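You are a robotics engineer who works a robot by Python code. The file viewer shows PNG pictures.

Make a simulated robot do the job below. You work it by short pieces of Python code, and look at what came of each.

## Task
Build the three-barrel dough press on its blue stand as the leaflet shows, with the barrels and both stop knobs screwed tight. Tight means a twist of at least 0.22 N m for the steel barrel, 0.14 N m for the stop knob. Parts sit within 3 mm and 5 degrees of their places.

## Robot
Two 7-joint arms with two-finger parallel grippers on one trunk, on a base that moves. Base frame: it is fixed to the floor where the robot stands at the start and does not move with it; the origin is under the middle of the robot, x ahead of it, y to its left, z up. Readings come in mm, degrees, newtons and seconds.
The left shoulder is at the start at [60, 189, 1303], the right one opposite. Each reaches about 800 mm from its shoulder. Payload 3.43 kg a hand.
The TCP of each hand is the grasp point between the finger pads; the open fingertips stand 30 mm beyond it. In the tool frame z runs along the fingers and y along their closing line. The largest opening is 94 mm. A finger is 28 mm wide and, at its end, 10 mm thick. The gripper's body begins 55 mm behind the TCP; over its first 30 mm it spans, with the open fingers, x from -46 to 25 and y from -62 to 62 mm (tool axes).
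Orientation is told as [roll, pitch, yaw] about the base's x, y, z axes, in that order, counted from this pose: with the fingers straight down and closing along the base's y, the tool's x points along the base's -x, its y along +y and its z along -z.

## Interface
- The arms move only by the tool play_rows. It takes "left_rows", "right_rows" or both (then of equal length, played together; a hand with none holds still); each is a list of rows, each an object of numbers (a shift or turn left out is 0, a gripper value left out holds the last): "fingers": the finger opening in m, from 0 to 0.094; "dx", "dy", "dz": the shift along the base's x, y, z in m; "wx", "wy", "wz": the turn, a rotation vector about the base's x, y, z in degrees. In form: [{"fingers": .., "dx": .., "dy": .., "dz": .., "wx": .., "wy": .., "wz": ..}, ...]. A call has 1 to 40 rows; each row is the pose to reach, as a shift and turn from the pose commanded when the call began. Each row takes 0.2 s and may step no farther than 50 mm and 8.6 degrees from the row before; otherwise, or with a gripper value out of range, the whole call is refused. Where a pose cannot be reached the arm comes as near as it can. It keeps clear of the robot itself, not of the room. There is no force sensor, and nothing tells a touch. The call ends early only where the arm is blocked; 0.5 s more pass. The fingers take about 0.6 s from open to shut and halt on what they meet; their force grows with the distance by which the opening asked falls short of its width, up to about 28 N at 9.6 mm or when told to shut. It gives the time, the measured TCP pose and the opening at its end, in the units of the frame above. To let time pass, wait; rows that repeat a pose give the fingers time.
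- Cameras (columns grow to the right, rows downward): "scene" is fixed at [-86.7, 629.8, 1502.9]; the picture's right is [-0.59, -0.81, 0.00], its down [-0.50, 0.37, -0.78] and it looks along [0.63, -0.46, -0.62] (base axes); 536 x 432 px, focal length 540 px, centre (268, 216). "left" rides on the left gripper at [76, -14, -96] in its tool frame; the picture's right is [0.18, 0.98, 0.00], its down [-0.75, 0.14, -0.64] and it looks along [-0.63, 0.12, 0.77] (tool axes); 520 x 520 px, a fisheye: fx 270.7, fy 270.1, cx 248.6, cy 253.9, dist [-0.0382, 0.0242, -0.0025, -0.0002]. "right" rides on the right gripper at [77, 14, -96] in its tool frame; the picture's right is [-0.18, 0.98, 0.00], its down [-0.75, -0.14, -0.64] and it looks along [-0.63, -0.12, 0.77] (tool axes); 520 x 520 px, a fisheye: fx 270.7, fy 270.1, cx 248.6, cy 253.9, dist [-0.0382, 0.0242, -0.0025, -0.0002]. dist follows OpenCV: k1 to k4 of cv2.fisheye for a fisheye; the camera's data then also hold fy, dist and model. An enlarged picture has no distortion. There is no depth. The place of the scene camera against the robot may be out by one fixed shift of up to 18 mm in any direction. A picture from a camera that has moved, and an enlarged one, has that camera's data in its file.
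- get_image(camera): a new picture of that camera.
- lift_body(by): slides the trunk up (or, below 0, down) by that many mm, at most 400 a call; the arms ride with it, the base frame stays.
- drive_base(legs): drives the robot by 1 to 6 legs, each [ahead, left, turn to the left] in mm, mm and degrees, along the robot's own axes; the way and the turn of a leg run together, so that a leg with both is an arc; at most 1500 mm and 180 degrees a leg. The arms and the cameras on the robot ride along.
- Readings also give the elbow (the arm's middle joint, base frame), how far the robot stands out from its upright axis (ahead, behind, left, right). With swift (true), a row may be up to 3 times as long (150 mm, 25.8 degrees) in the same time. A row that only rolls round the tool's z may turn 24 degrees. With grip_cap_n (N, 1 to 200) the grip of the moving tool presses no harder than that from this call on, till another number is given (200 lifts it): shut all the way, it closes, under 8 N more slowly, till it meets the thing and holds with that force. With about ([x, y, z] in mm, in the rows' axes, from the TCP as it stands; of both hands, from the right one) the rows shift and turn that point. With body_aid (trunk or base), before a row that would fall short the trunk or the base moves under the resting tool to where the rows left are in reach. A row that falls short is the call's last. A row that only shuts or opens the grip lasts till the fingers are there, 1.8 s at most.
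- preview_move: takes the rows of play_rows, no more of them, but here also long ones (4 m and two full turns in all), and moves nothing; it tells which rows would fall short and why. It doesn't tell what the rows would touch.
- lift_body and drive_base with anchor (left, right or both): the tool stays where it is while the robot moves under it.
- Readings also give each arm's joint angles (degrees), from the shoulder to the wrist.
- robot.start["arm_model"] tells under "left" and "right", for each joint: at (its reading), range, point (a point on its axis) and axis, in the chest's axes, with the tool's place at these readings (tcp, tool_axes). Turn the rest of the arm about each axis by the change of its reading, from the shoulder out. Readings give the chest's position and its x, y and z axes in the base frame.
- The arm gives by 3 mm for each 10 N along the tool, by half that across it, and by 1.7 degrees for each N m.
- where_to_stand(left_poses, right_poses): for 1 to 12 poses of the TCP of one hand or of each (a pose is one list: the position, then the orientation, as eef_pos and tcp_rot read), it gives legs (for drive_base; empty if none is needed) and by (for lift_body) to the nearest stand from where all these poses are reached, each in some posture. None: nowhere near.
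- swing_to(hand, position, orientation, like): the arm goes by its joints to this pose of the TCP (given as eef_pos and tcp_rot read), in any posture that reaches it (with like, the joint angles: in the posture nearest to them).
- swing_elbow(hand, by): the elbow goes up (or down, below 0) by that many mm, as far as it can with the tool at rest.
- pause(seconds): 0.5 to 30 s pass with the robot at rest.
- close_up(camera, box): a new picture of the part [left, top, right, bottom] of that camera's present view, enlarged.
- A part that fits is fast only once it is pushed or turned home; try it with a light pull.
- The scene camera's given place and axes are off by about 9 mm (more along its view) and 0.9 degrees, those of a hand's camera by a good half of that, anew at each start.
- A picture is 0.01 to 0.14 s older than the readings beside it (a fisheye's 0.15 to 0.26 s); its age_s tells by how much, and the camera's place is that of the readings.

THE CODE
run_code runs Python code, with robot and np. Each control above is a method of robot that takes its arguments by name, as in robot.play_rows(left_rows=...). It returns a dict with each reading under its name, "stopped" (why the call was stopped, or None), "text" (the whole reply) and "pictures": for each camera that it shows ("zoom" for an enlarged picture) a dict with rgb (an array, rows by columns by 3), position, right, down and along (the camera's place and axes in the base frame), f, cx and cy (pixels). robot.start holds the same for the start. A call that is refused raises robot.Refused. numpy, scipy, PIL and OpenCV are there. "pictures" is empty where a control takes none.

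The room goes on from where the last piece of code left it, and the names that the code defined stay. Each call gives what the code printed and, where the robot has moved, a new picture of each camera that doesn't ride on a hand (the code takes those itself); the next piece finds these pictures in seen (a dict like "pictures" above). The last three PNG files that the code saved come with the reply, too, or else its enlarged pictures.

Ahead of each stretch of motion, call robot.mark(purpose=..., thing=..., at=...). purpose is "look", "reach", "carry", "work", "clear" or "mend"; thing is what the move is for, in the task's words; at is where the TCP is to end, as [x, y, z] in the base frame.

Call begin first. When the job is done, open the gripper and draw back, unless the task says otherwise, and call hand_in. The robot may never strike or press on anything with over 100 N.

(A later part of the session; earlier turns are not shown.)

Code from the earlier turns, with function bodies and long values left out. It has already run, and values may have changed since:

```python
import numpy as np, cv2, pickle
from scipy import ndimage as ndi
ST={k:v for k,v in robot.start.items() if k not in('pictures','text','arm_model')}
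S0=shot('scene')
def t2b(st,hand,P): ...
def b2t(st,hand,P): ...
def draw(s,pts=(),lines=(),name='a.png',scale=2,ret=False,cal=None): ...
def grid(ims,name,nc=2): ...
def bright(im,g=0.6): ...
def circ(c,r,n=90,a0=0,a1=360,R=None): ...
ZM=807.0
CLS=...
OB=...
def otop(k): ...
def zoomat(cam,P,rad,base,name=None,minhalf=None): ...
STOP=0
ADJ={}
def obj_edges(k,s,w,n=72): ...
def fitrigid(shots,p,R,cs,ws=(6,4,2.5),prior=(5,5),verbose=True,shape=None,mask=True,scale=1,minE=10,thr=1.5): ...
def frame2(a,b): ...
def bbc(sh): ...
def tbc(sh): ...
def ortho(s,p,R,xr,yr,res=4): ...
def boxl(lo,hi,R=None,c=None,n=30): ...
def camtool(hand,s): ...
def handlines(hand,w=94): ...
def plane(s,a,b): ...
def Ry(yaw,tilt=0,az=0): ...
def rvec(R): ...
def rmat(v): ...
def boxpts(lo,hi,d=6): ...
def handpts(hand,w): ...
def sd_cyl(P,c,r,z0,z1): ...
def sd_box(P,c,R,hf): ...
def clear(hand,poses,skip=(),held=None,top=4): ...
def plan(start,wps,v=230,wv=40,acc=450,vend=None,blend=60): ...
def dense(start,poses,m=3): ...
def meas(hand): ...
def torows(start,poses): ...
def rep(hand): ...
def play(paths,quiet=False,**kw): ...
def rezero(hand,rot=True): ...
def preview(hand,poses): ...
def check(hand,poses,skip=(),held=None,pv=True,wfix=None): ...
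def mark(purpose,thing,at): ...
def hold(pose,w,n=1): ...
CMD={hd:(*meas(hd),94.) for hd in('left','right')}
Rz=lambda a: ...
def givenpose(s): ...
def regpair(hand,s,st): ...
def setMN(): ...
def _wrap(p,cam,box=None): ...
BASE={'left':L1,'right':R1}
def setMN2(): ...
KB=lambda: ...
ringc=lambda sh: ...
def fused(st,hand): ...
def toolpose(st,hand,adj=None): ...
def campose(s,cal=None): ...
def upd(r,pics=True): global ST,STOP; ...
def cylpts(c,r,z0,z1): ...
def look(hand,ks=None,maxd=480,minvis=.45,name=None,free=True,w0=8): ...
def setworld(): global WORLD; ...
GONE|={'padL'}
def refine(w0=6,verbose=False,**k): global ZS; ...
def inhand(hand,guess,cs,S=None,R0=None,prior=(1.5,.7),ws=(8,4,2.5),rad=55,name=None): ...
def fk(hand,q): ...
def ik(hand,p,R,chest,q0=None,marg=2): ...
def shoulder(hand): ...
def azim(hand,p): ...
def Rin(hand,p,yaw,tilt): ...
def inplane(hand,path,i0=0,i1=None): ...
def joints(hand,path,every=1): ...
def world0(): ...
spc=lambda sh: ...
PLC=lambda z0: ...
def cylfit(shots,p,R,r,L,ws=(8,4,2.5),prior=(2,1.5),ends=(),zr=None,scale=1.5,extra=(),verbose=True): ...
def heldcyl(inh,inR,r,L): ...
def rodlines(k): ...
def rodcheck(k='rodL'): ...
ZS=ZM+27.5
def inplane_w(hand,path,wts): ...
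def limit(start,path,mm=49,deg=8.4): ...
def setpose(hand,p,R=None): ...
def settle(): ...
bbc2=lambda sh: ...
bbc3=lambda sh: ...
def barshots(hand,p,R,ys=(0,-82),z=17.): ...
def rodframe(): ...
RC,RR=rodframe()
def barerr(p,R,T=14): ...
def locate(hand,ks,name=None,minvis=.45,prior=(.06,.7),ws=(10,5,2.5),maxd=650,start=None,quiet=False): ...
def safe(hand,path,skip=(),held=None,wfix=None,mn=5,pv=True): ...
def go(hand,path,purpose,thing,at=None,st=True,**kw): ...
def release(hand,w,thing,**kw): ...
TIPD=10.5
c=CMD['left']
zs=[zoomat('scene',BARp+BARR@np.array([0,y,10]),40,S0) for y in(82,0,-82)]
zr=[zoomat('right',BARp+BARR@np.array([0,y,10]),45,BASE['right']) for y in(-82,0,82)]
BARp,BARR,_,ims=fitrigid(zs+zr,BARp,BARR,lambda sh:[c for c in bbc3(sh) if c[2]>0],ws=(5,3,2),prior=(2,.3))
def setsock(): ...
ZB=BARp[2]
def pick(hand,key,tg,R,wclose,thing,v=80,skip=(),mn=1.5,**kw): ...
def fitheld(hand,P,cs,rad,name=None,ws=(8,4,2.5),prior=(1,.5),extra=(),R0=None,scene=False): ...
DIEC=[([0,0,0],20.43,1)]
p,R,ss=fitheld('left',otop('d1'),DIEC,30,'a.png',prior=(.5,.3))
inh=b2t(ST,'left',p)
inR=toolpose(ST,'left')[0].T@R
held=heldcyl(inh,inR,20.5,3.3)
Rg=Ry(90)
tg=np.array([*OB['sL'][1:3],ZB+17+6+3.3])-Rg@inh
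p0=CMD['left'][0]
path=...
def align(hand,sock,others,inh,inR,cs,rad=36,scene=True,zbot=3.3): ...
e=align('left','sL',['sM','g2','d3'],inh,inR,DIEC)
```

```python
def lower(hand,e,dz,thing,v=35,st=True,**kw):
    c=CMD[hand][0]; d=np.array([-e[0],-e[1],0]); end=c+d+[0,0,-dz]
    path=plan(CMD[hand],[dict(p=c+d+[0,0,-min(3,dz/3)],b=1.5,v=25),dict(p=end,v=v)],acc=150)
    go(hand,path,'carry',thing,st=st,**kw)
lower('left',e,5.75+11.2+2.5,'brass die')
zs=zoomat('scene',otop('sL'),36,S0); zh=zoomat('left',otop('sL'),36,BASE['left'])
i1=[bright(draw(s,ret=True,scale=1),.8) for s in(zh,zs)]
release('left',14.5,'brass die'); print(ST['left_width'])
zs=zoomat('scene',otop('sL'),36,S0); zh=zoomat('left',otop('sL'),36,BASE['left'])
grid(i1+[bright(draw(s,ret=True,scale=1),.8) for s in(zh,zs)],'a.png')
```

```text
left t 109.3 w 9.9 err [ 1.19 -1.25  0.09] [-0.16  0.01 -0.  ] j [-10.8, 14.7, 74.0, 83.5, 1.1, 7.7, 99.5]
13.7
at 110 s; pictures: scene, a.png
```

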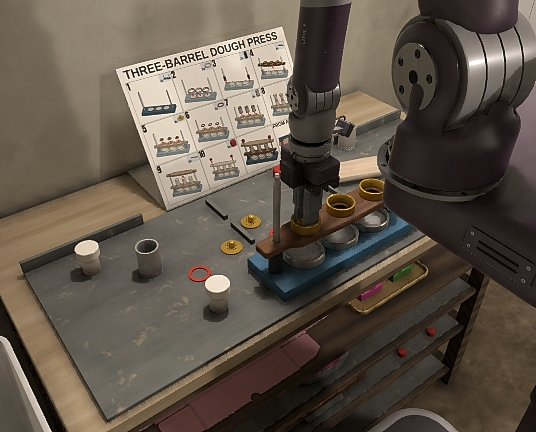

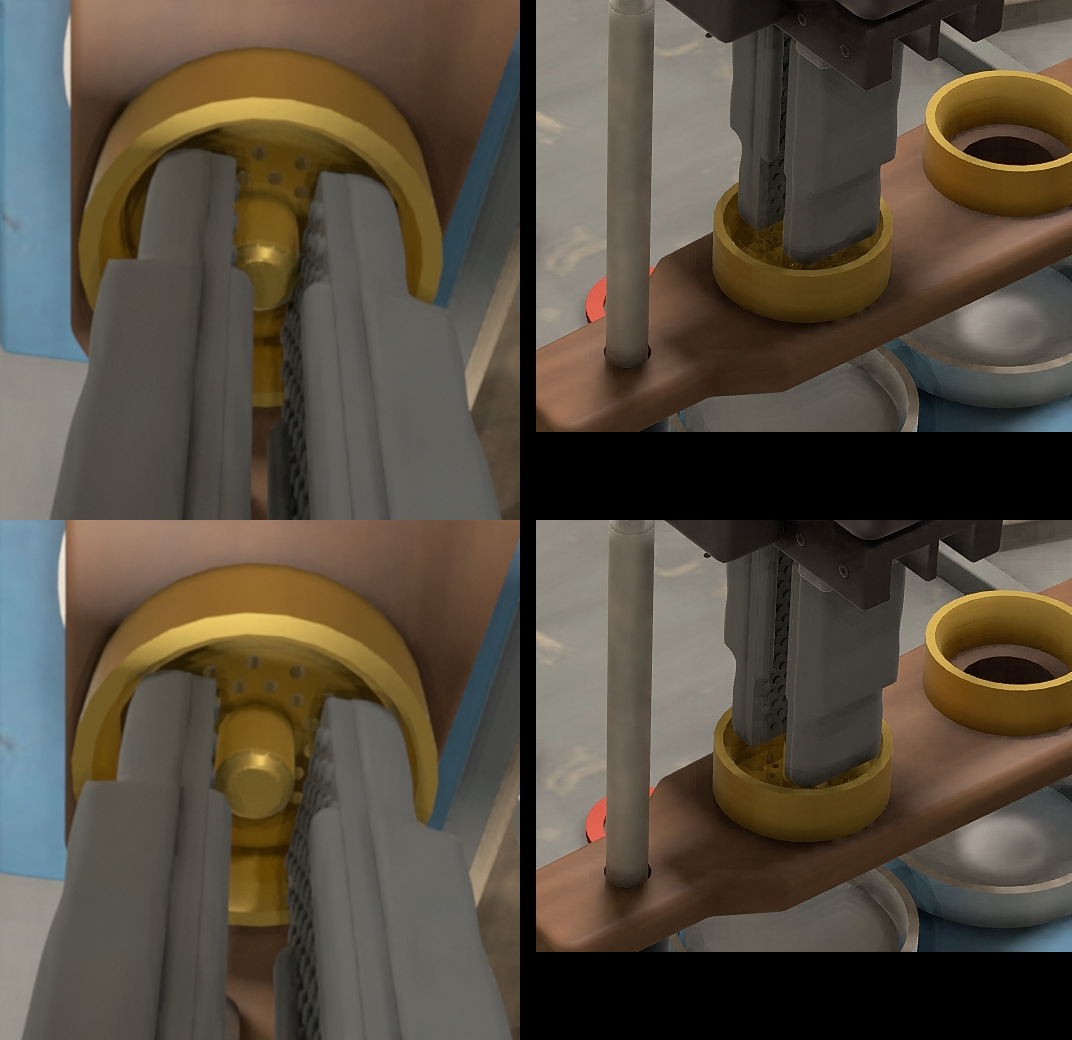

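```python
rezero('left',rot=True); c=CMD['left']; p0=c[0]
tg=np.array([*OB['d2'][1:3],ZM+TIPD+30]); Rg=Ry(70)
path=plan(c,[dict(p=p0+[0,0,12],b=2,v=50),dict(p=p0+[0,-5,42],b=18,v=150),dict(p=[570,135,985],b=45,w=26,R=Ry(82)),dict(p=tg+[0,0,75],b=30,R=Rg),dict(p=tg+[0,0,28],v=120)])
safe('left',path,skip=('sL',),mn=6)
go('left',path,'reach','brass die',tg)
locate('left',['d2','d3','g2','g1'])
def barfix(name='b.png',hand=None):
    global BARp,BARR
    zs=[zoomat('scene',BARp+BARR@np.array([0,y,10]),40,S0) for y in(82,0,-60)]
    locate('right',['g2','b2','d3','d2'],quiet=True) if hand is None else None
    zr=[zoomat('right',BARp+BARR@np.array([0,y,10]),45,BASE['right']) for y in(-82,0)] if hand is None else []
    p,R,_,ims=fitrigid(zs+zr,BARp,BARR,lambda sh:[c for c in bbc3(sh) if c[2]>0],ws=(5,3,2),prior=(2,.3),verbose=False); grid(ims,name,3)
    print('bar',p,'moved',p-BARp,'rot',rvec(R@RR.T)); BARp,BARR=p,R; setsock()
barfix()
pick('left','d2',np.array([*OB['d2'][1:3],ZM+TIPD+30]),Rg,0,'brass die')
p,R,ss=fitheld('left',otop('d2'),DIEC,30,'a.png',prior=(.5,.3)); inh=b2t(ST,'left',p); inR=toolpose(ST,'left')[0].T@R; print(inh)
```

```text
11 rows [(14.2, ('rodL', 'body'), 1), (16.8, ('bar', 'fing'), 0), (21.7, ('d2s', 'fing'), 11), (34.6, ('rib1', 'fing'), 11)]
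left t 112.9 w 25.0 err [-1.56 -1.33 -0.7 ] [0.06 0.33 0.05] j [4.5, 46.7, 57.7, 56.3, -0.5, 19.5, 66.0]
left adj [ 0.01  0.01 -0.01 -0.03  0.08  0.19] vs aim [-1.58 -1.25 -0.5 ] [0.07 0.34 0.03] [('d2', 55, 0.26), ('d3', 72, 0.2), ('g2', 72, 0.16), ('g2', 72, 0.3)]
bar [470.74  57.73 900.95] moved [ 0.32  0.   -0.  ] rot [-0.02 -0.01 -0.22]
4 rows [(7.1, ('d2s', 'fing'), 2), (7.5, ('d2', 'fing'), 4), (10.5, ('mat', 'fing'), 4), (16.5, ('rib1', 'fing'), 4)]
left t 115.0 w 10.2 err [ 0.3  -0.09 -0.47] [ 0.17 -0.19  0.02] j [4.7, 52.2, 58.5, 50.2, -0.7, 18.8, 65.9]
p [586.05 220.75 812.96] eul [-0.   -0.04  0.  ] shape [] sd [0.08 0.17 0.41 0.29 0.29 0.3 ]
[('l', 0, 32, 0.32)]
[ 0.56 -0.1  36.94]
at 115 s; pictures: scene, b.png, a.png
```

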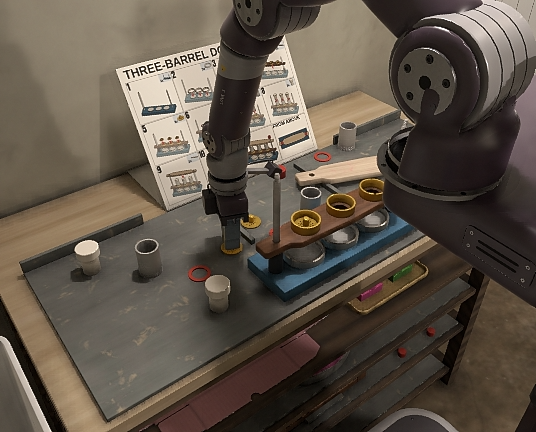

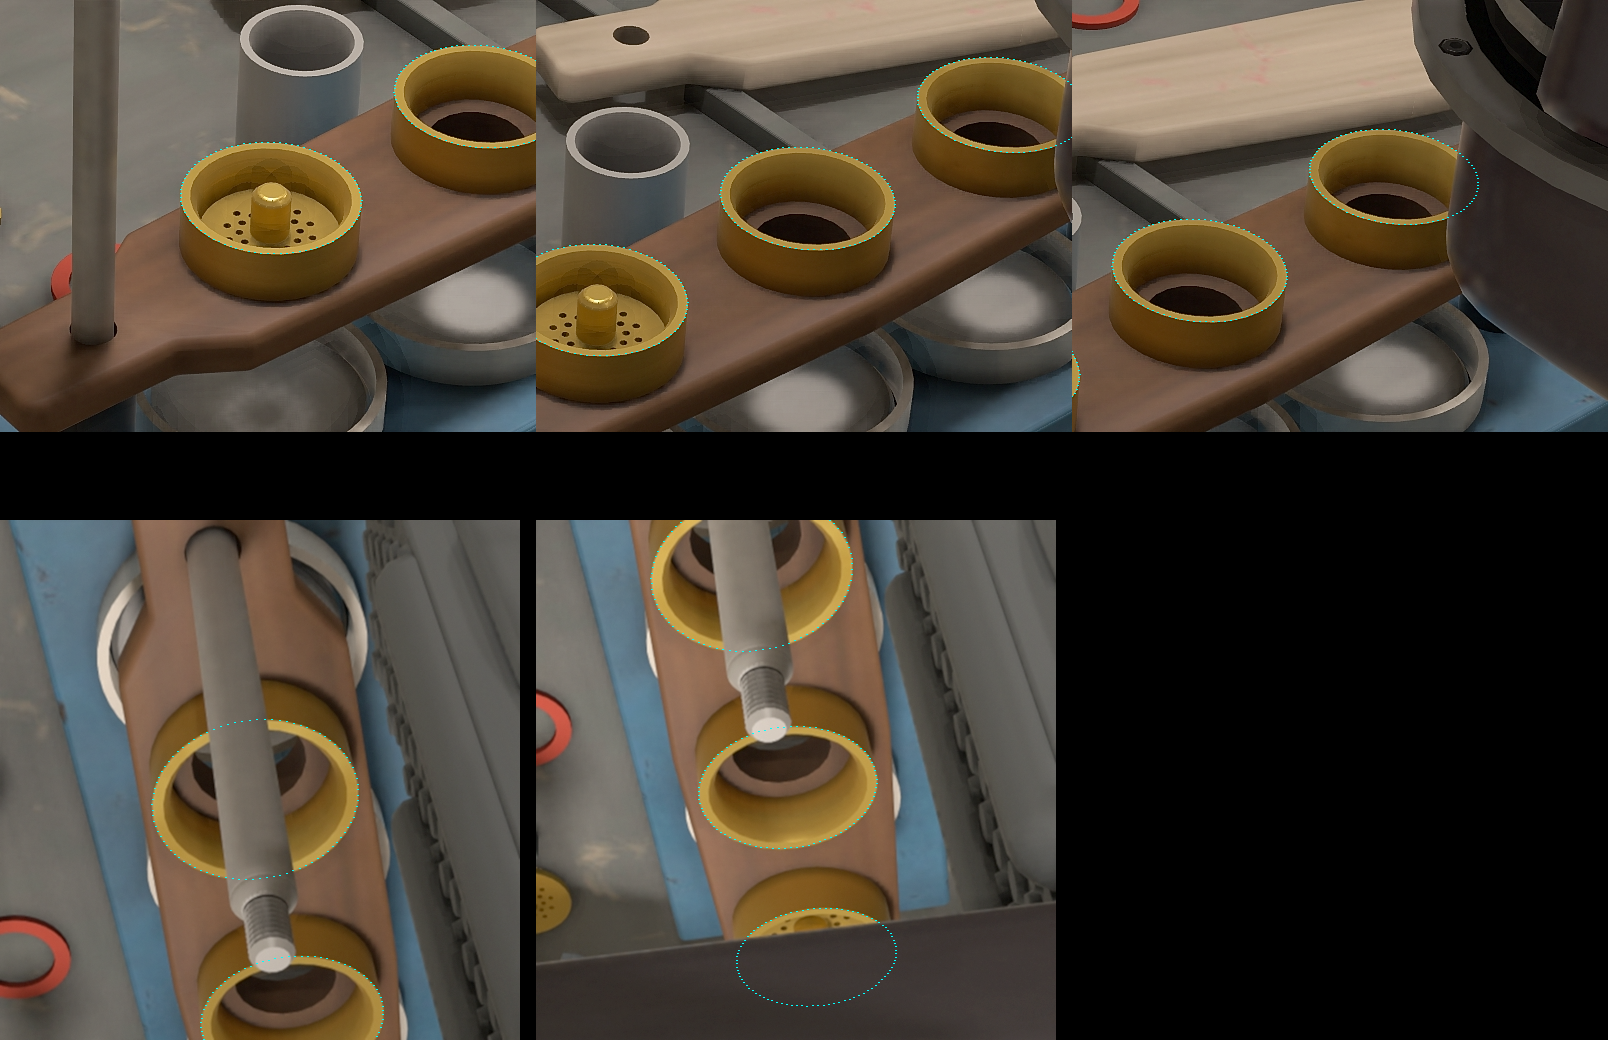

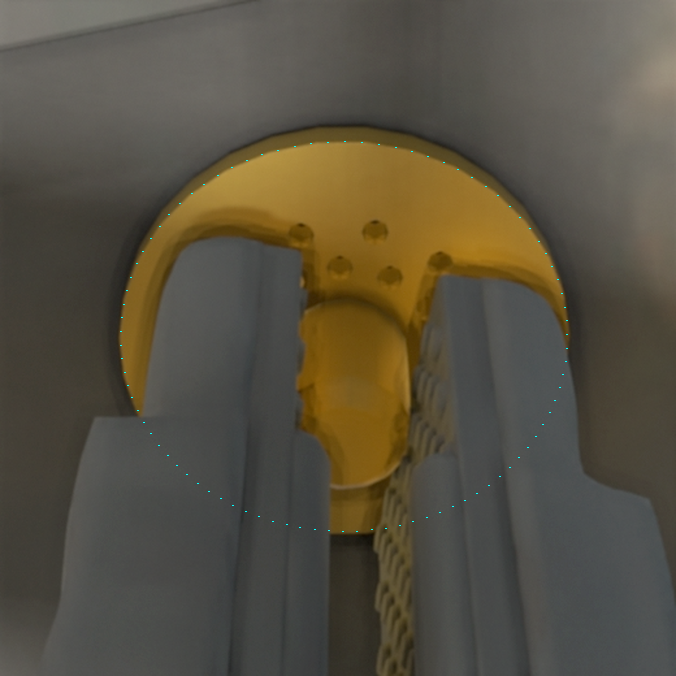

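```python
held=heldcyl(inh,inR,20.5,3.3)
Rg=Ry(50); tg=np.array([*OB['sM'][1:3],ZB+17+6+3.3])-Rg@inh; p0=CMD['left'][0]
path=plan(CMD['left'],[dict(p=p0+[0,-5,75],b=45),dict(p=[555,105,1000],b=50,R=Ry(58)),dict(p=tg+[0,0,32],b=18,v=170,R=Rg),dict(p=tg,v=90)])
safe('left',path,held=held,wfix=11,skip=('mat',),mn=4)
go('left',path,'carry','brass die',tg)
e=align('left','sM',['sR','g2','d3','b2'],inh,inR,DIEC)
```

```text
12 rows [(5.9, ('sM', 'held'), 12), (16.1, ('rib1', 'held'), 1), (16.2, ('sM', 'fing'), 12), (19.5, ('rib1', 'fing'), 0)]
left t 118.8 w 10.2 err [ 1.38 -0.05 -1.87] [-0.   -0.35 -0.09] j [-26.1, 14.9, 70.0, 81.9, -0.7, 12.9, 76.5]
left adj [-0.01  0.08 -0.03 -0.31 -0.11  0.82] vs aim [ 1.07 -0.16 -1.05] [-0.02 -0.27 -0.12] [('sR', 72, 0.21), ('d3', 54, 0.09), ('b2', 72, 0.11), ('b2', 72, 0.21), ('sM', 44, 0.47)]
p [471.89  57.35 923.8 ] eul [ -0.35  -0.26 -20.14] shape [] sd [0.08 0.09 0.16 0.41 0.42 0.5 ]
[('l', 0, 32, 0.27), ('s', 0, 39, 0.36)]
in hand [ 0.79 -0.17 39.33] was [ 0.56 -0.1  36.94] bottom - mouth [ 1.16 -0.41  2.56] tilt [-0.13  0.42]
at 119 s; pictures: scene, b.png, a.png
```

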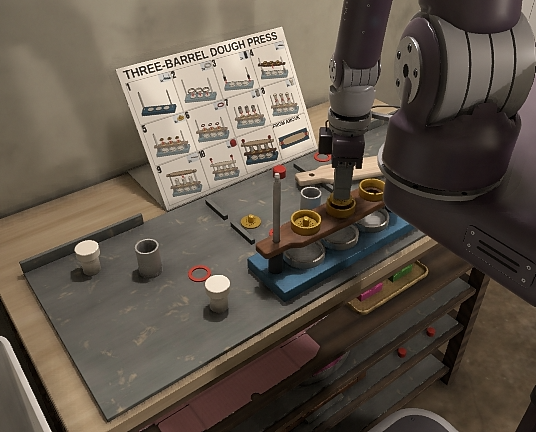

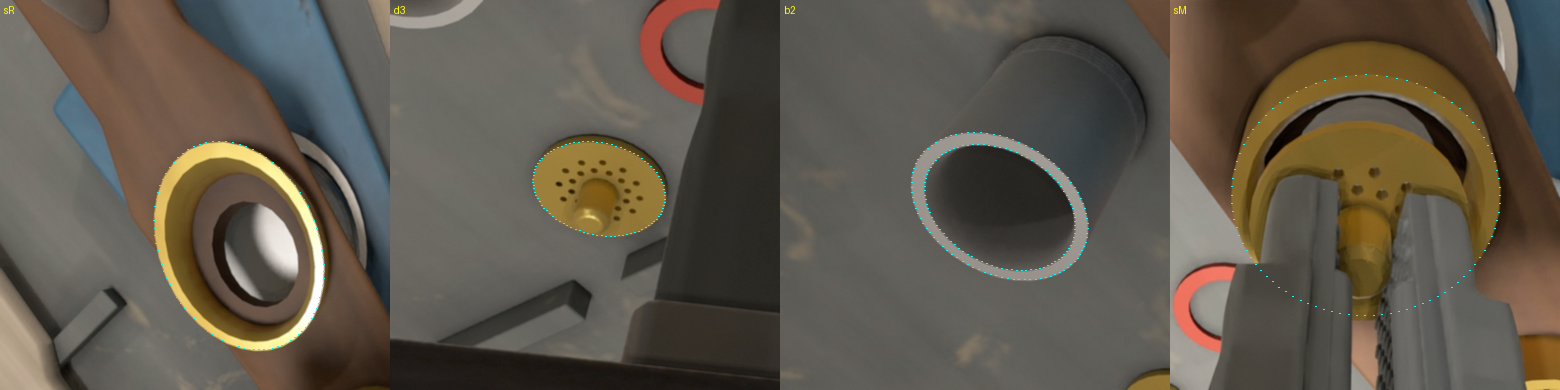

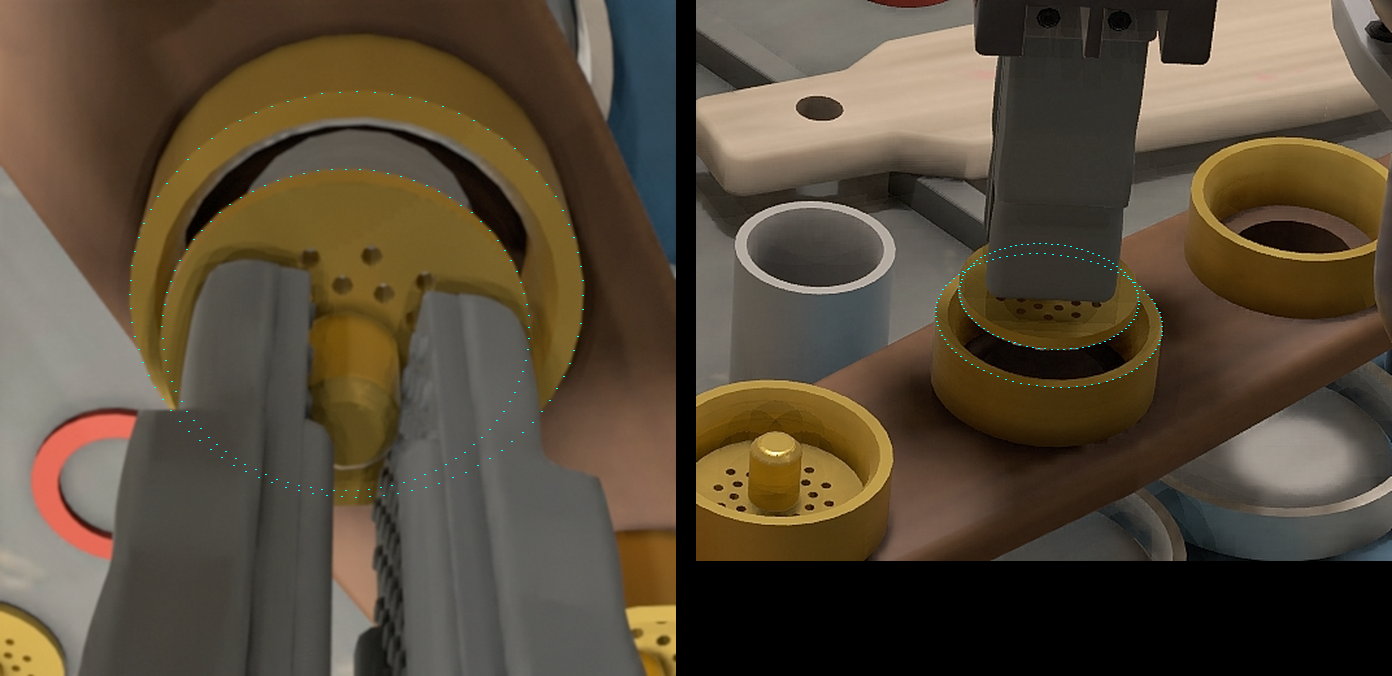

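```python
dz=meas('left')[0][2]-30-(ZB+17)+1.0; print(dz)
lower('left',[1.1,-.3],dz,'brass die',st=False)
release('left',14.5,'brass die'); print(ST['left_width'])
zh=zoomat('left',otop('sM'),36,BASE['left']); i1=[bright(draw(zh,ret=True,scale=1),.8)]
rezero('left',rot=False); c=CMD['left']; p0=c[0]
tg=np.array([*OB['d3'][1:3],ZM+TIPD+30]); Rg=Ry(60)
path=plan(c,[dict(p=p0+[0,0,10],b=2,v=50),dict(p=p0+[0,0,42],b=18,v=150),dict(p=[590,115,975],b=45,w=26),dict(p=tg+[0,0,70],b=25,R=Rg),dict(p=tg+[0,0,28],v=120)])
safe('left',path,skip=('sM',),mn=6)
go('left',path,'reach','brass die',tg)
locate('left',['d2','d3','g2','g1','b2'][1:])
barfix()
pick('left','d3',np.array([*OB['d3'][1:3],ZM+TIPD+30]),Rg,0,'brass die')
p,R,ss=fitheld('left',otop('d3'),DIEC,30,'a.png',prior=(.5,.3),ws=(6,3,2)); inh=b2t(ST,'left',p); inR=toolpose(ST,'left')[0].T@R; print(inh)
```

```text
16.186788025324063
left t 119.9 w 10.2 err [ 0.87  1.79 -1.6 ] [-0.02 -0.34 -0.08] j [-25.9, 17.9, 70.8, 79.9, -0.7, 11.1, 76.4]
14.1
10 rows [(19.0, ('bar', 'fing'), 0), (21.7, ('d3s', 'fing'), 10), (30.9, ('rib1', 'fing'), 10), (32.8, ('sL', 'fing'), 0)]
left t 123.9 w 25.2 err [-0.55  1.65  0.76] [-0.18 -0.11  0.09] j [-5.3, 53.2, 52.8, 46.5, 0.4, 27.2, 64.9]
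left adj [-0.03  0.    0.04 -0.2   0.55  0.13] vs aim [-0.75  2.19  0.89] [-0.21 -0.1   0.13] [('d3', 62, 0.21), ('g2', 72, 0.13), ('g2', 72, 0.12), ('g1', 48, 0.16), ('g1', 69, 0.11)]
bar [471.34  58.21 900.94] moved [ 0.6   0.48 -0.01] rot [-0.02  0.   -0.05]
4 rows [(5.7, ('rib1', 'fing'), 4), (7.1, ('d3s', 'fing'), 2), (7.5, ('d3', 'fing'), 4), (10.5, ('mat', 'fing'), 4)]
left t 126.0 w 10.4 err [ 0.94 -1.28 -1.14] [ 0.14  0.12 -0.1 ] j [-5.8, 60.5, 50.1, 42.3, -0.2, 27.0, 65.8]
p [629.22 147.21 812.64] eul [ 0.05 -0.   -0.  ] shape [] sd [0.12 0.17 0.44 0.3  0.29 0.3 ]
[('l', 0, 31, 0.33)]
[ 0.15 -0.3  37.26]
at 126 s; pictures: scene, b.png, a.png
```

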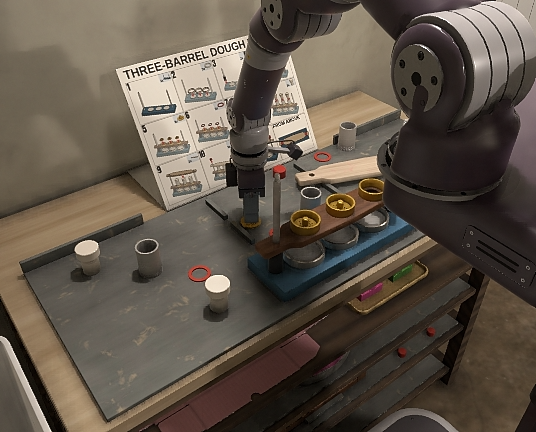

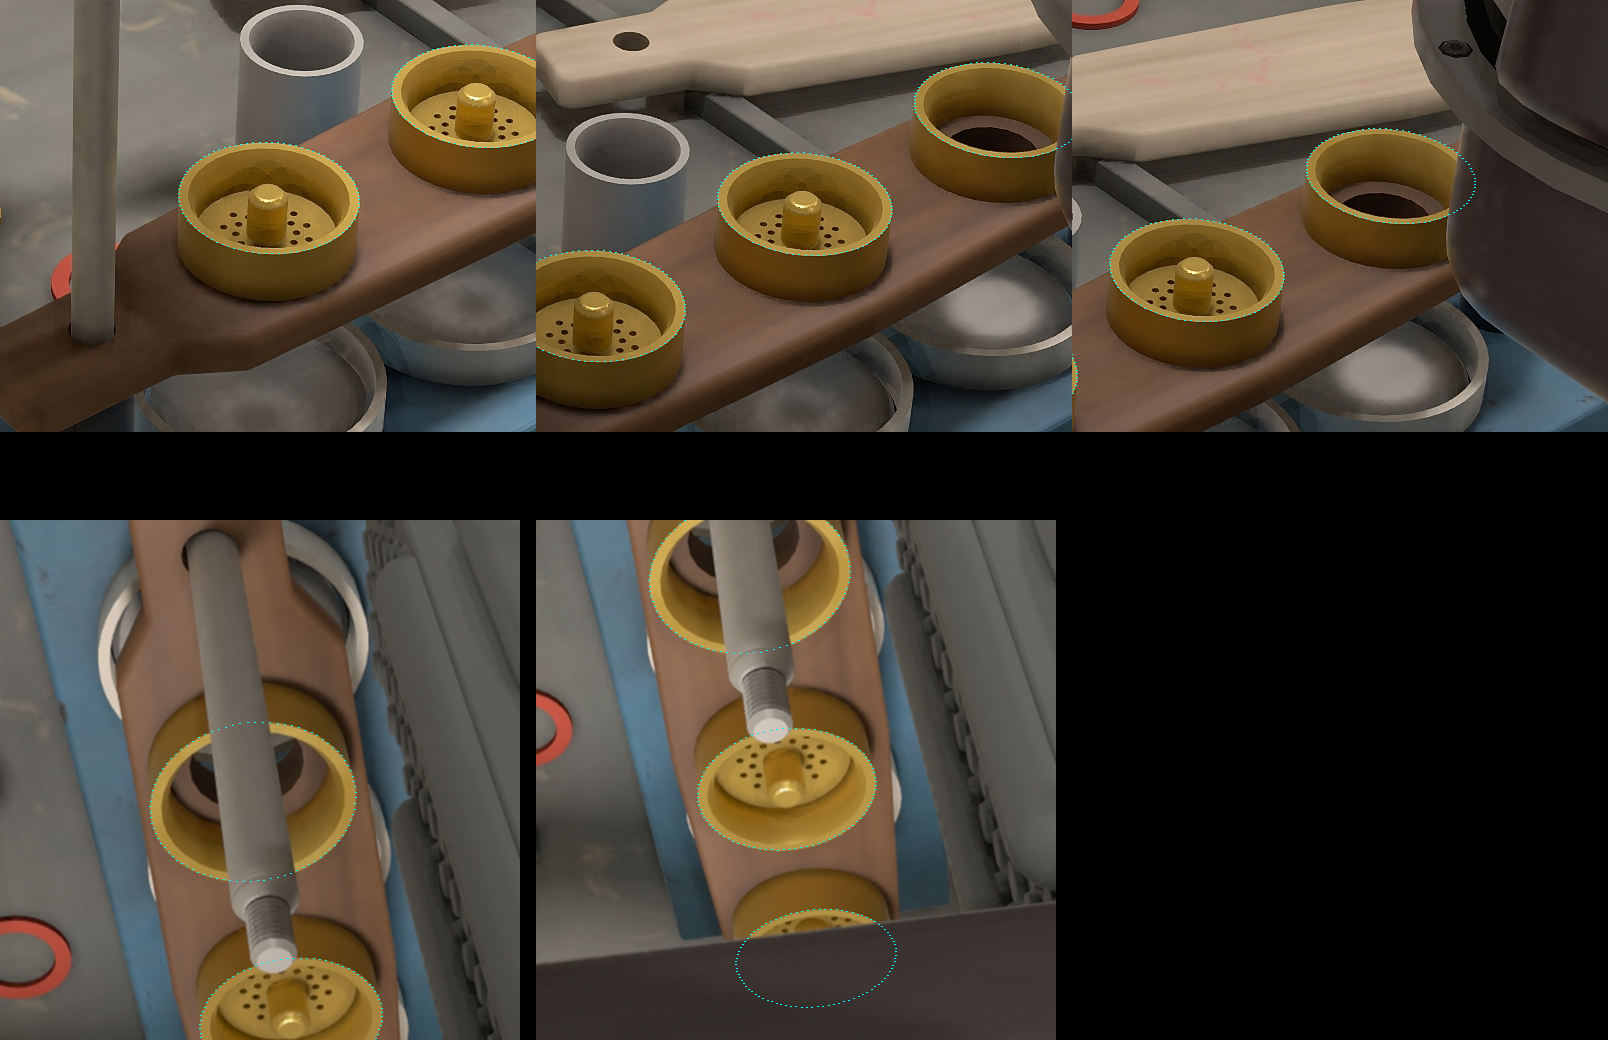

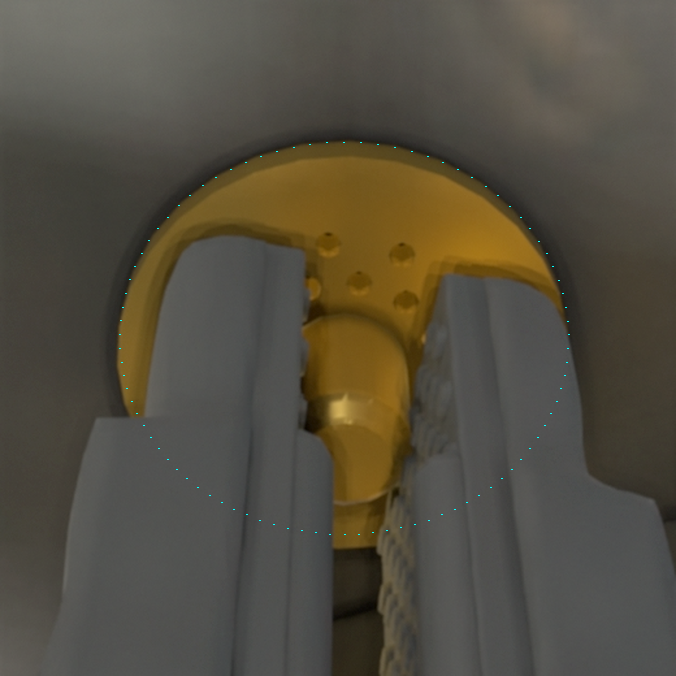

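```python
DIEC=[([0,0,0],20.43,1),([0,0,-3.2],20.43,0,[(-45,45)])]
p,R,ss=fitheld('left',t2b(ST,'left',[-1.2,-.1,37.3]),DIEC,30,'c.png',prior=(.5,.3),ws=(4,3,2)); inh=b2t(ST,'left',p); inR=toolpose(ST,'left')[0].T@R; print(inh)
held=heldcyl(inh,inR,20.5,3.3)
Rg=Ry(42); tg=np.array([*OB['sR'][1:3],ZB+17+6+3.3])-Rg@inh; p0=CMD['left'][0]
path=plan(CMD['left'],[dict(p=p0+[0,0,75],b=45),dict(p=[560,70,995],b=50,R=Ry(48)),dict(p=tg+[0,28,36],b=18,v=170,R=Rg),dict(p=tg+[0,0,16],b=10,v=120),dict(p=tg,v=80)])
safe('left',path,held=held,wfix=11,skip=('mat','rib1'),mn=4)
print([c for c in clear('left',dense(CMD['left'],path),held=held,top=20) if c[1][0] in('rodR','other')])
go('left',path,'carry','brass die',tg)
e=align('left','sR',['g2','b2','sM'],inh,inR,DIEC,scene=False)
```

```text
p [629.68 148.34 812.79] eul [ 0.02 -0.04 -0.  ] shape [] sd [0.1  0.18 0.43 0.29 0.29 0.3 ]
[('l', 0, 31, 0.41), ('l', 1, 18, 0.26)]
[-1.06 -0.13 37.11]
12 rows [(5.9, ('sR', 'held'), 12), (10.1, ('rodR', 'body'), 12), (16.4, ('sR', 'fing'), 12), (22.9, ('bar', 'held'), 12)]
[(10.1, ('rodR', 'body'), 35), (35.1, ('rodR', 'fing'), 32), (37.1, ('rodR', 'held'), 32), (40.1, ('rodR', 'cam'), 35)]
left t 129.3 w 10.4 err [ 1.23 -1.77  0.18] [ 0.26 -0.22 -0.1 ] j [-38.7, 21.7, 65.0, 73.3, -1.2, 19.9, 81.7]
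left adj [ 0.01 -0.    0.01  0.23  0.37  0.34] vs aim [ 1.47 -1.4   0.52] [ 0.27 -0.22 -0.1 ] [('sM', 38, 0.13), ('sR', 36, 0.26)]
p [474.61 -24.96 927.83] eul [  0.18  -0.27 -17.99] shape [] sd [0.22 0.27 0.64 0.5  0.5  0.5 ]
[('l', 1, 18, 0.31)]
in hand [-1.08 -0.09 37.04] was [-1.06 -0.13 37.11] bottom - mouth [ 1.62 -1.18  6.59] tilt [-0.31 -0.09]
at 129 s; pictures: scene, c.png, b.png, a.png
```

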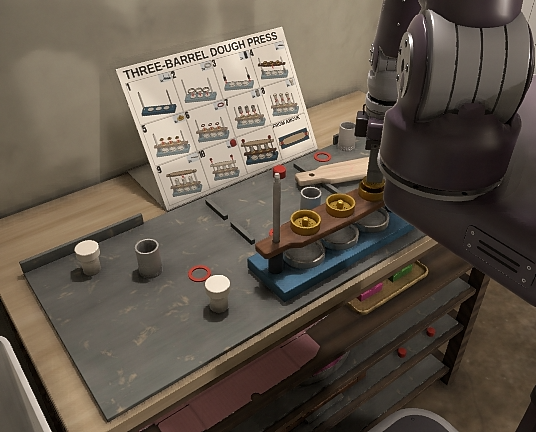

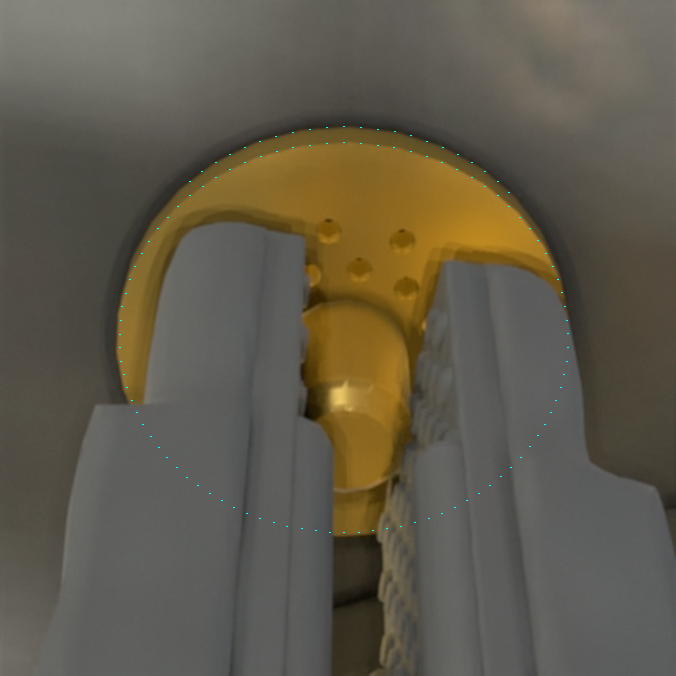

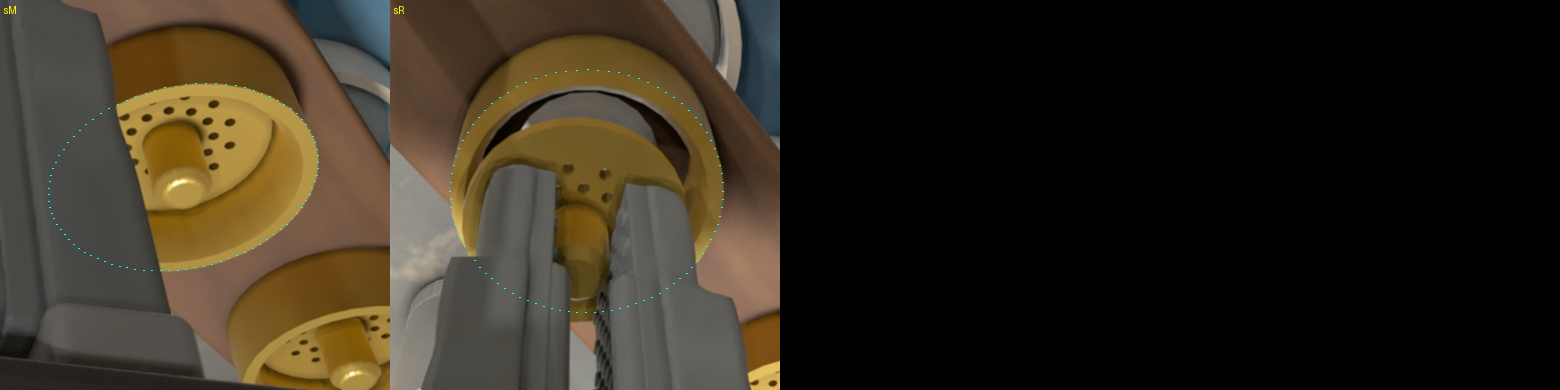

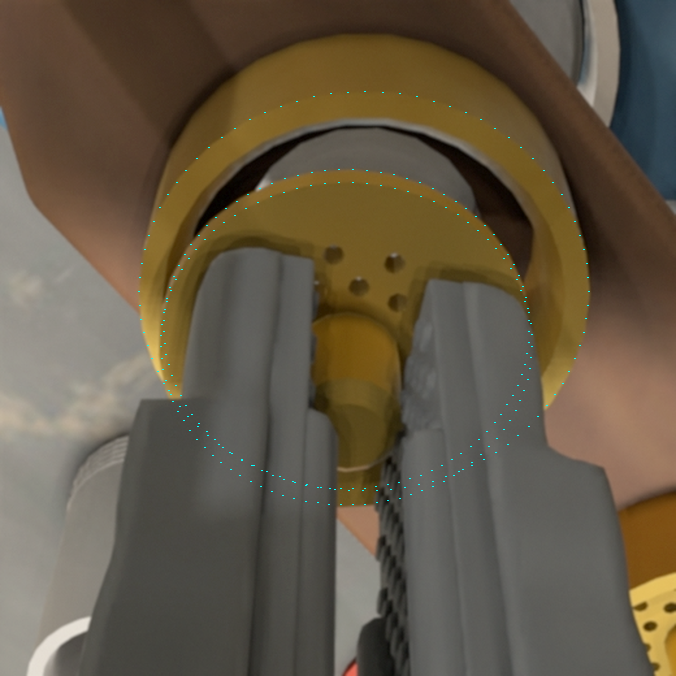

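```python
dz=meas('left')[0][2]-30-(ZB+17)+1.0; print(dz)
lower('left',[1.5,-1.1],dz,'brass die',st=False)
release('left',14.5,'brass die'); print(ST['left_width'])
rezero('left',rot=False); c=CMD['left']; p0=c[0]
tg=np.array([*OB['g2'][1:3],ZM+.2+30]); Rg=Ry(80)
path=plan(c,[dict(p=p0+[0,0,10],b=2,v=50),dict(p=p0+[0,8,42],b=18,v=150),dict(p=[560,70,990],b=45,w=45,R=Ry(62)),dict(p=tg+[8,0,105],b=30,R=Rg,w=51),dict(p=tg+[0,0,24],v=140)])
safe('left',path,skip=('sR',),mn=6); print(clear('left',[(tg,Rg,51)]))
go('left',path,'reach','red gasket',tg)
locate('left',['g2','g1','b2'],'a.png')
barfix()
```

```text
17.921419220790654
left t 130.4 w 10.4 err [ 2.08 -2.66 -1.42] [ 0.27 -0.29 -0.08] j [-38.9, 25.3, 65.5, 71.1, -1.4, 18.0, 82.0]
13.7
12 rows [(5.0, ('stand', 'fing'), 12), (10.3, ('rodR', 'body'), 0), (16.7, ('bar', 'fing'), 0), (21.4, ('ringL', 'fing'), 12)]
Traceback (most recent call last):
  File "code77", line 8, in <module>
    safe('left',path,skip=('sR',),mn=6); print(clear('left',[(tg,Rg,51)]))
    ~~~~^^^^^^^^^^^^^^^^^^^^^^^^^^^^^^^
  File "code68", line 34, in safe
    c=clear(hand,D,skip,held,4); print(len(path),'rows',[(d,k,round(i/3)) for d,k,i in c]); assert c[0][0]>=mn,'too close'
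                                                                                                   ^^^^^^^^^^^
AssertionError: too close
at 131 s; pictures: scene
```

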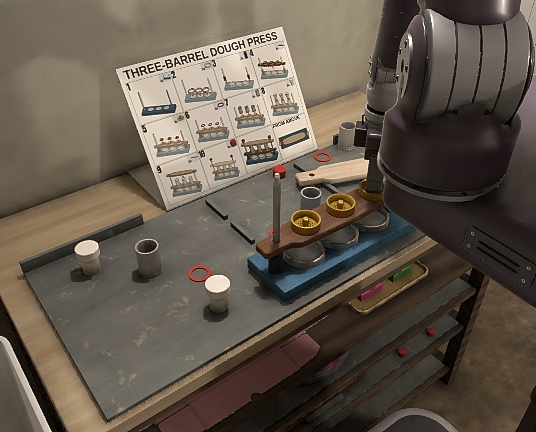

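```python
Rg=Ry(91)
path=plan(c,[dict(p=p0+[0,0,10],b=2,v=50),dict(p=p0+[0,8,42],b=18,v=150),dict(p=[560,70,990],b=45,w=45,R=Ry(65)),dict(p=tg+[8,0,105],b=30,R=Rg,w=49),dict(p=tg+[0,0,32],v=140)])
safe('left',path,skip=('sR',),mn=6); print(clear('left',[(tg,Rg,49)]))
go('left',path,'reach','red gasket',tg)
locate('left',['g2','g1','b2'],'a.png')
barfix()
```

```text
13 rows [(9.3, ('stand', 'fing'), 13), (10.3, ('rodR', 'body'), 0), (16.7, ('bar', 'fing'), 0), (23.1, ('sL', 'body'), 13)]
[(0.2, ('mat', 'fing'), 0), (2.0, ('stand', 'fing'), 0), (4.3, ('g2', 'fing'), 0), (16.0, ('bar', 'body'), 0)]
left t 134.6 w 48.6 err [-2.73 -0.96  0.12] [ 0.21 -0.18 -0.08] j [-10.9, 43.6, 63.6, 55.1, -1.0, 17.4, 102.6]
left adj [ 0.03 -0.02 -0.04  0.27  0.52  0.29] vs aim [-2.46 -0.43  0.41] [ 0.25 -0.21 -0.12] [('g2', 72, 0.36), ('g2', 72, 0.35), ('b2', 72, 0.15), ('b2', 72, 0.14)]
bar [471.04  57.78 900.96] moved [-0.3  -0.43  0.03] rot [-0.03  0.01 -0.11]
at 135 s; pictures: scene, a.png, b.png
```

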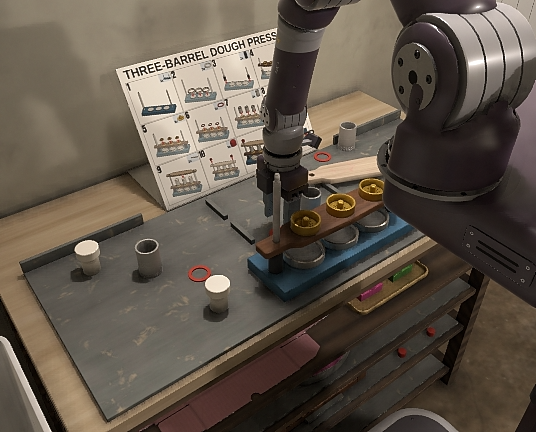

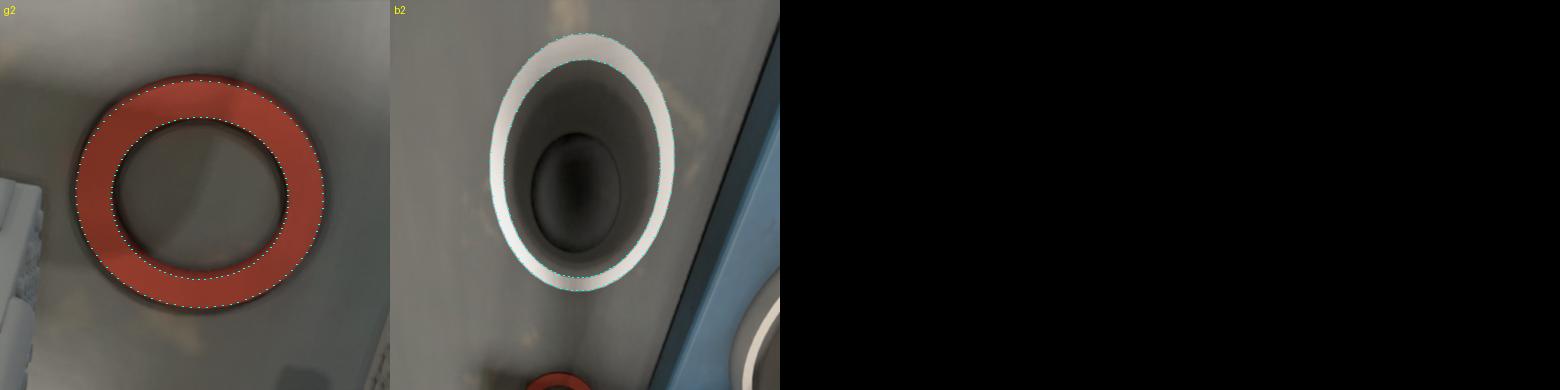

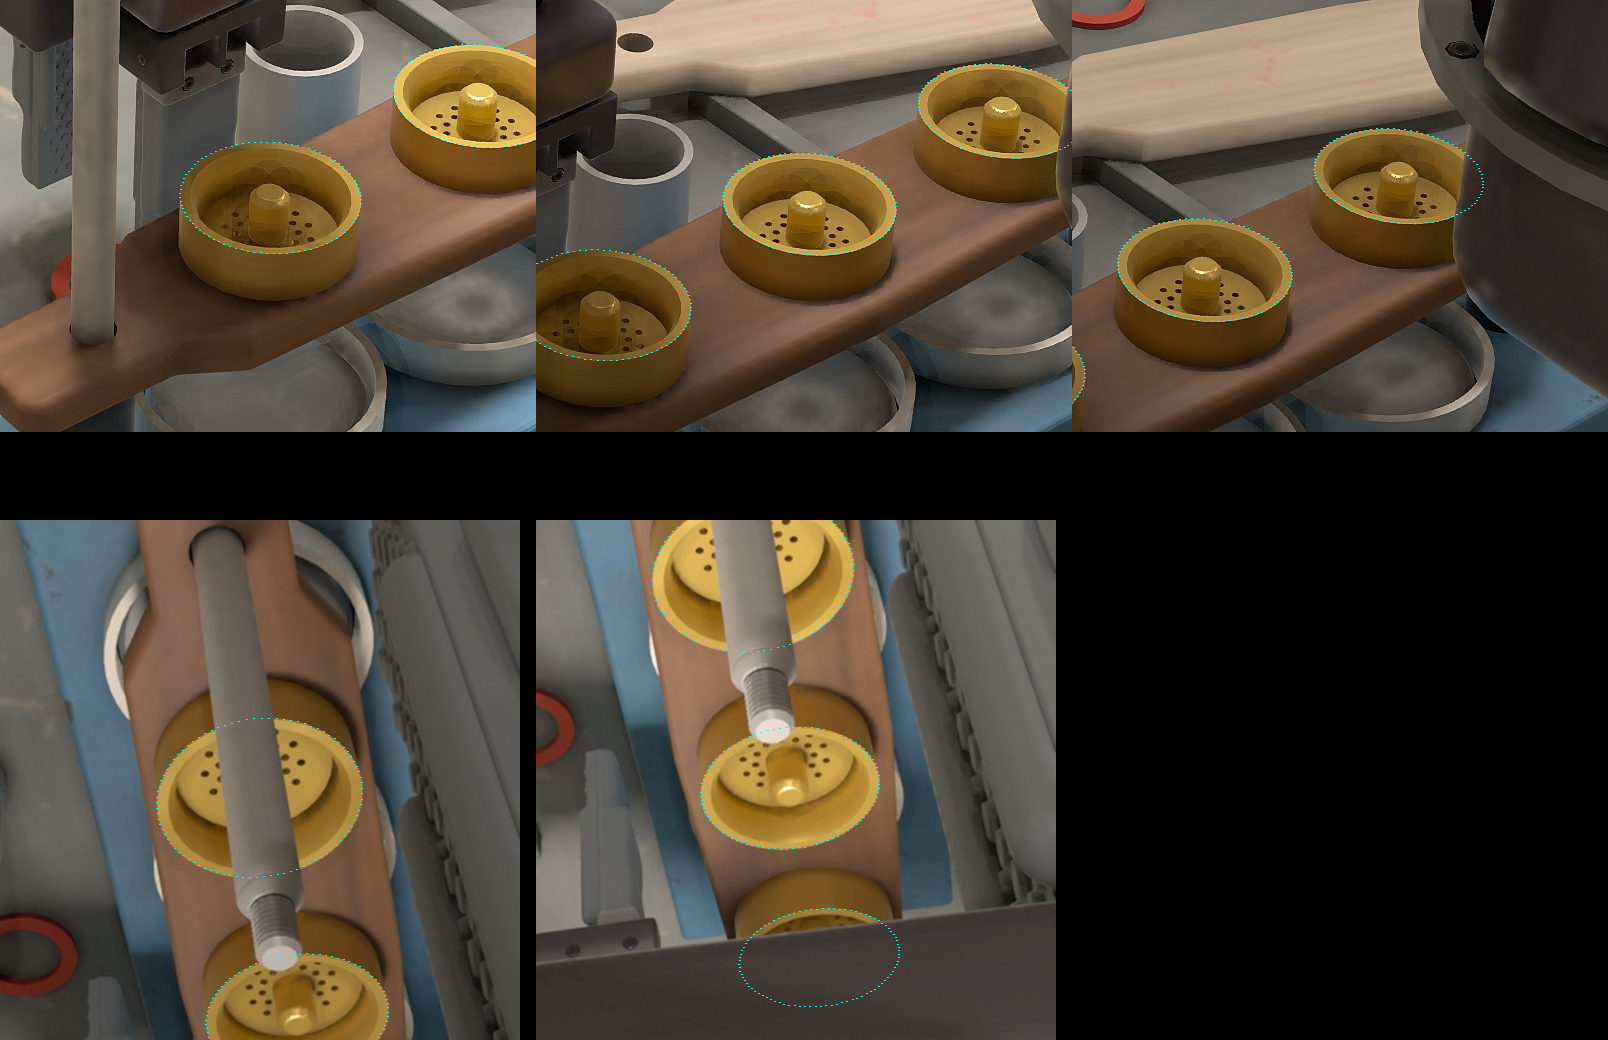

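```python
_w1=world0
def world0():
    W=_w1(); W['stand']=('b',np.array([470.5,58.6,(ZS+ZM)/2]),Rz(1.2),np.array([53.5,169,(ZS-ZM)/2])); return W
setworld()
tg=np.array([OB['g2'][1]+1,OB['g2'][2],ZM+.2+30])
pick('left','g2',tg,Ry(91),28,'red gasket',v=60,skip=('mat',))
GASC=[([0,0,0],20.16,1),([0,0,0],14.44,-1)]
p,R,ss=fitheld('left',otop('g2')+[1,0,0],GASC,32,'a.png',prior=(1,.2),ws=(8,4,2)); inh=b2t(ST,'left',p); inR=toolpose(ST,'left')[0].T@R; print(inh)
ADJ.pop(('left',STOP)); locate('left',['b2']); print(meas('left')[0][2]-30-ZM)
```

```text
4 rows [(3.3, ('g2', 'fing'), 4), (4.6, ('stand', 'fing'), 4), (17.0, ('bar', 'body'), 3), (19.4, ('ringL', 'fing'), 1)]
left t 136.7 w 39.6 err [ 0.89 -0.05 -0.95] [-0.08  0.02 -0.08] j [-10.4, 52.2, 61.0, 49.7, 0.1, 17.0, 101.1]
p [567.51 121.56 811.78] eul [0.01 0.06 0.  ] shape [] sd [0.06 0.19 0.31 0.19 0.19 0.2 ]
[('l', 0, 27, 0.91), ('l', 1, 50, 0.61)]
[-0.23  0.31 27.82]
left adj [-0.01 -0.   -0.01 -0.99  0.52  0.36] vs aim [-0.1   0.47 -0.59] [-0.08  0.01 -0.09] [('b2', 72, 0.15), ('b2', 72, 0.12)]
-0.389618337824686
at 137 s; pictures: scene, a.png
```

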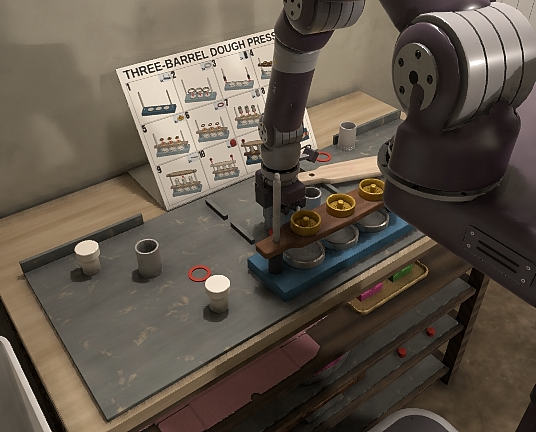

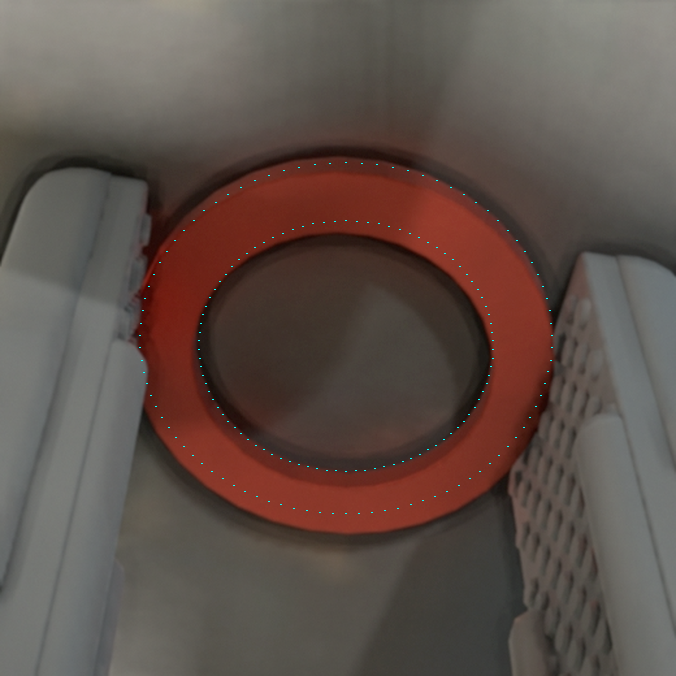

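```python
def redshot(s):
    s2={k:v for k,v in s.items() if not(isinstance(k,str) and k.startswith('_sm'))}; a=s['rgb'].astype(float)
    r=(a[...,0]-a[...,1])/(a[...,0]+a[...,1]+8); s2['_sm1.0']=ndi.gaussian_filter(np.repeat(np.clip((r-.22)*600+100,0,200)[...,None],3,2),(1,1,0)); return s2
GASC=[([0,0,0],20.16,1,[(115,245)]),([0,0,0],14.44,-1,[(-65,65)]),([0,0,-2.8],20.16,1,[(-65,65)]),([0,0,-2.8],14.44,-1,[(115,245)])]
def fitgask(hand,P,R0=np.eye(3),prior=(1,.5),scene=False,name='a.png',extra=(),ws=(14,6,3)):
    ss=[redshot(zoomat(hand,P,34,BASE[hand]))]+([redshot(zoomat('scene',P,34,S0))] if scene else [])
    p,R,_,ims=fitrigid(ss,P,R0,lambda sh:GASC,prior=prior,ws=ws,scale=1.3,mask=False)
    grid([bright(draw(s,lines=[circ(p,20.16,R=R),circ(p,14.44,R=R)]+list(extra),ret=True,scale=1.3),.8) for s in ss],name,len(ss)); return p,R
p,R=fitgask('left',otop('g2')+[1,1.4,0]); inh=b2t(ST,'left',p); inR=toolpose(ST,'left')[0].T@R; print(inh)
```

```text
p [567.68 121.67 814.53] eul [0.23 0.46 0.  ] shape [] sd [0.08 0.22 0.38 0.39 0.35 0.5 ]
[('l', 0, 26, 1.57), ('l', 1, 25, 1.3), ('l', 2, 23, 0.9), ('l', 3, 25, 0.83)]
[ 0.13  0.04 24.48]
at 137 s; pictures: a.png
```

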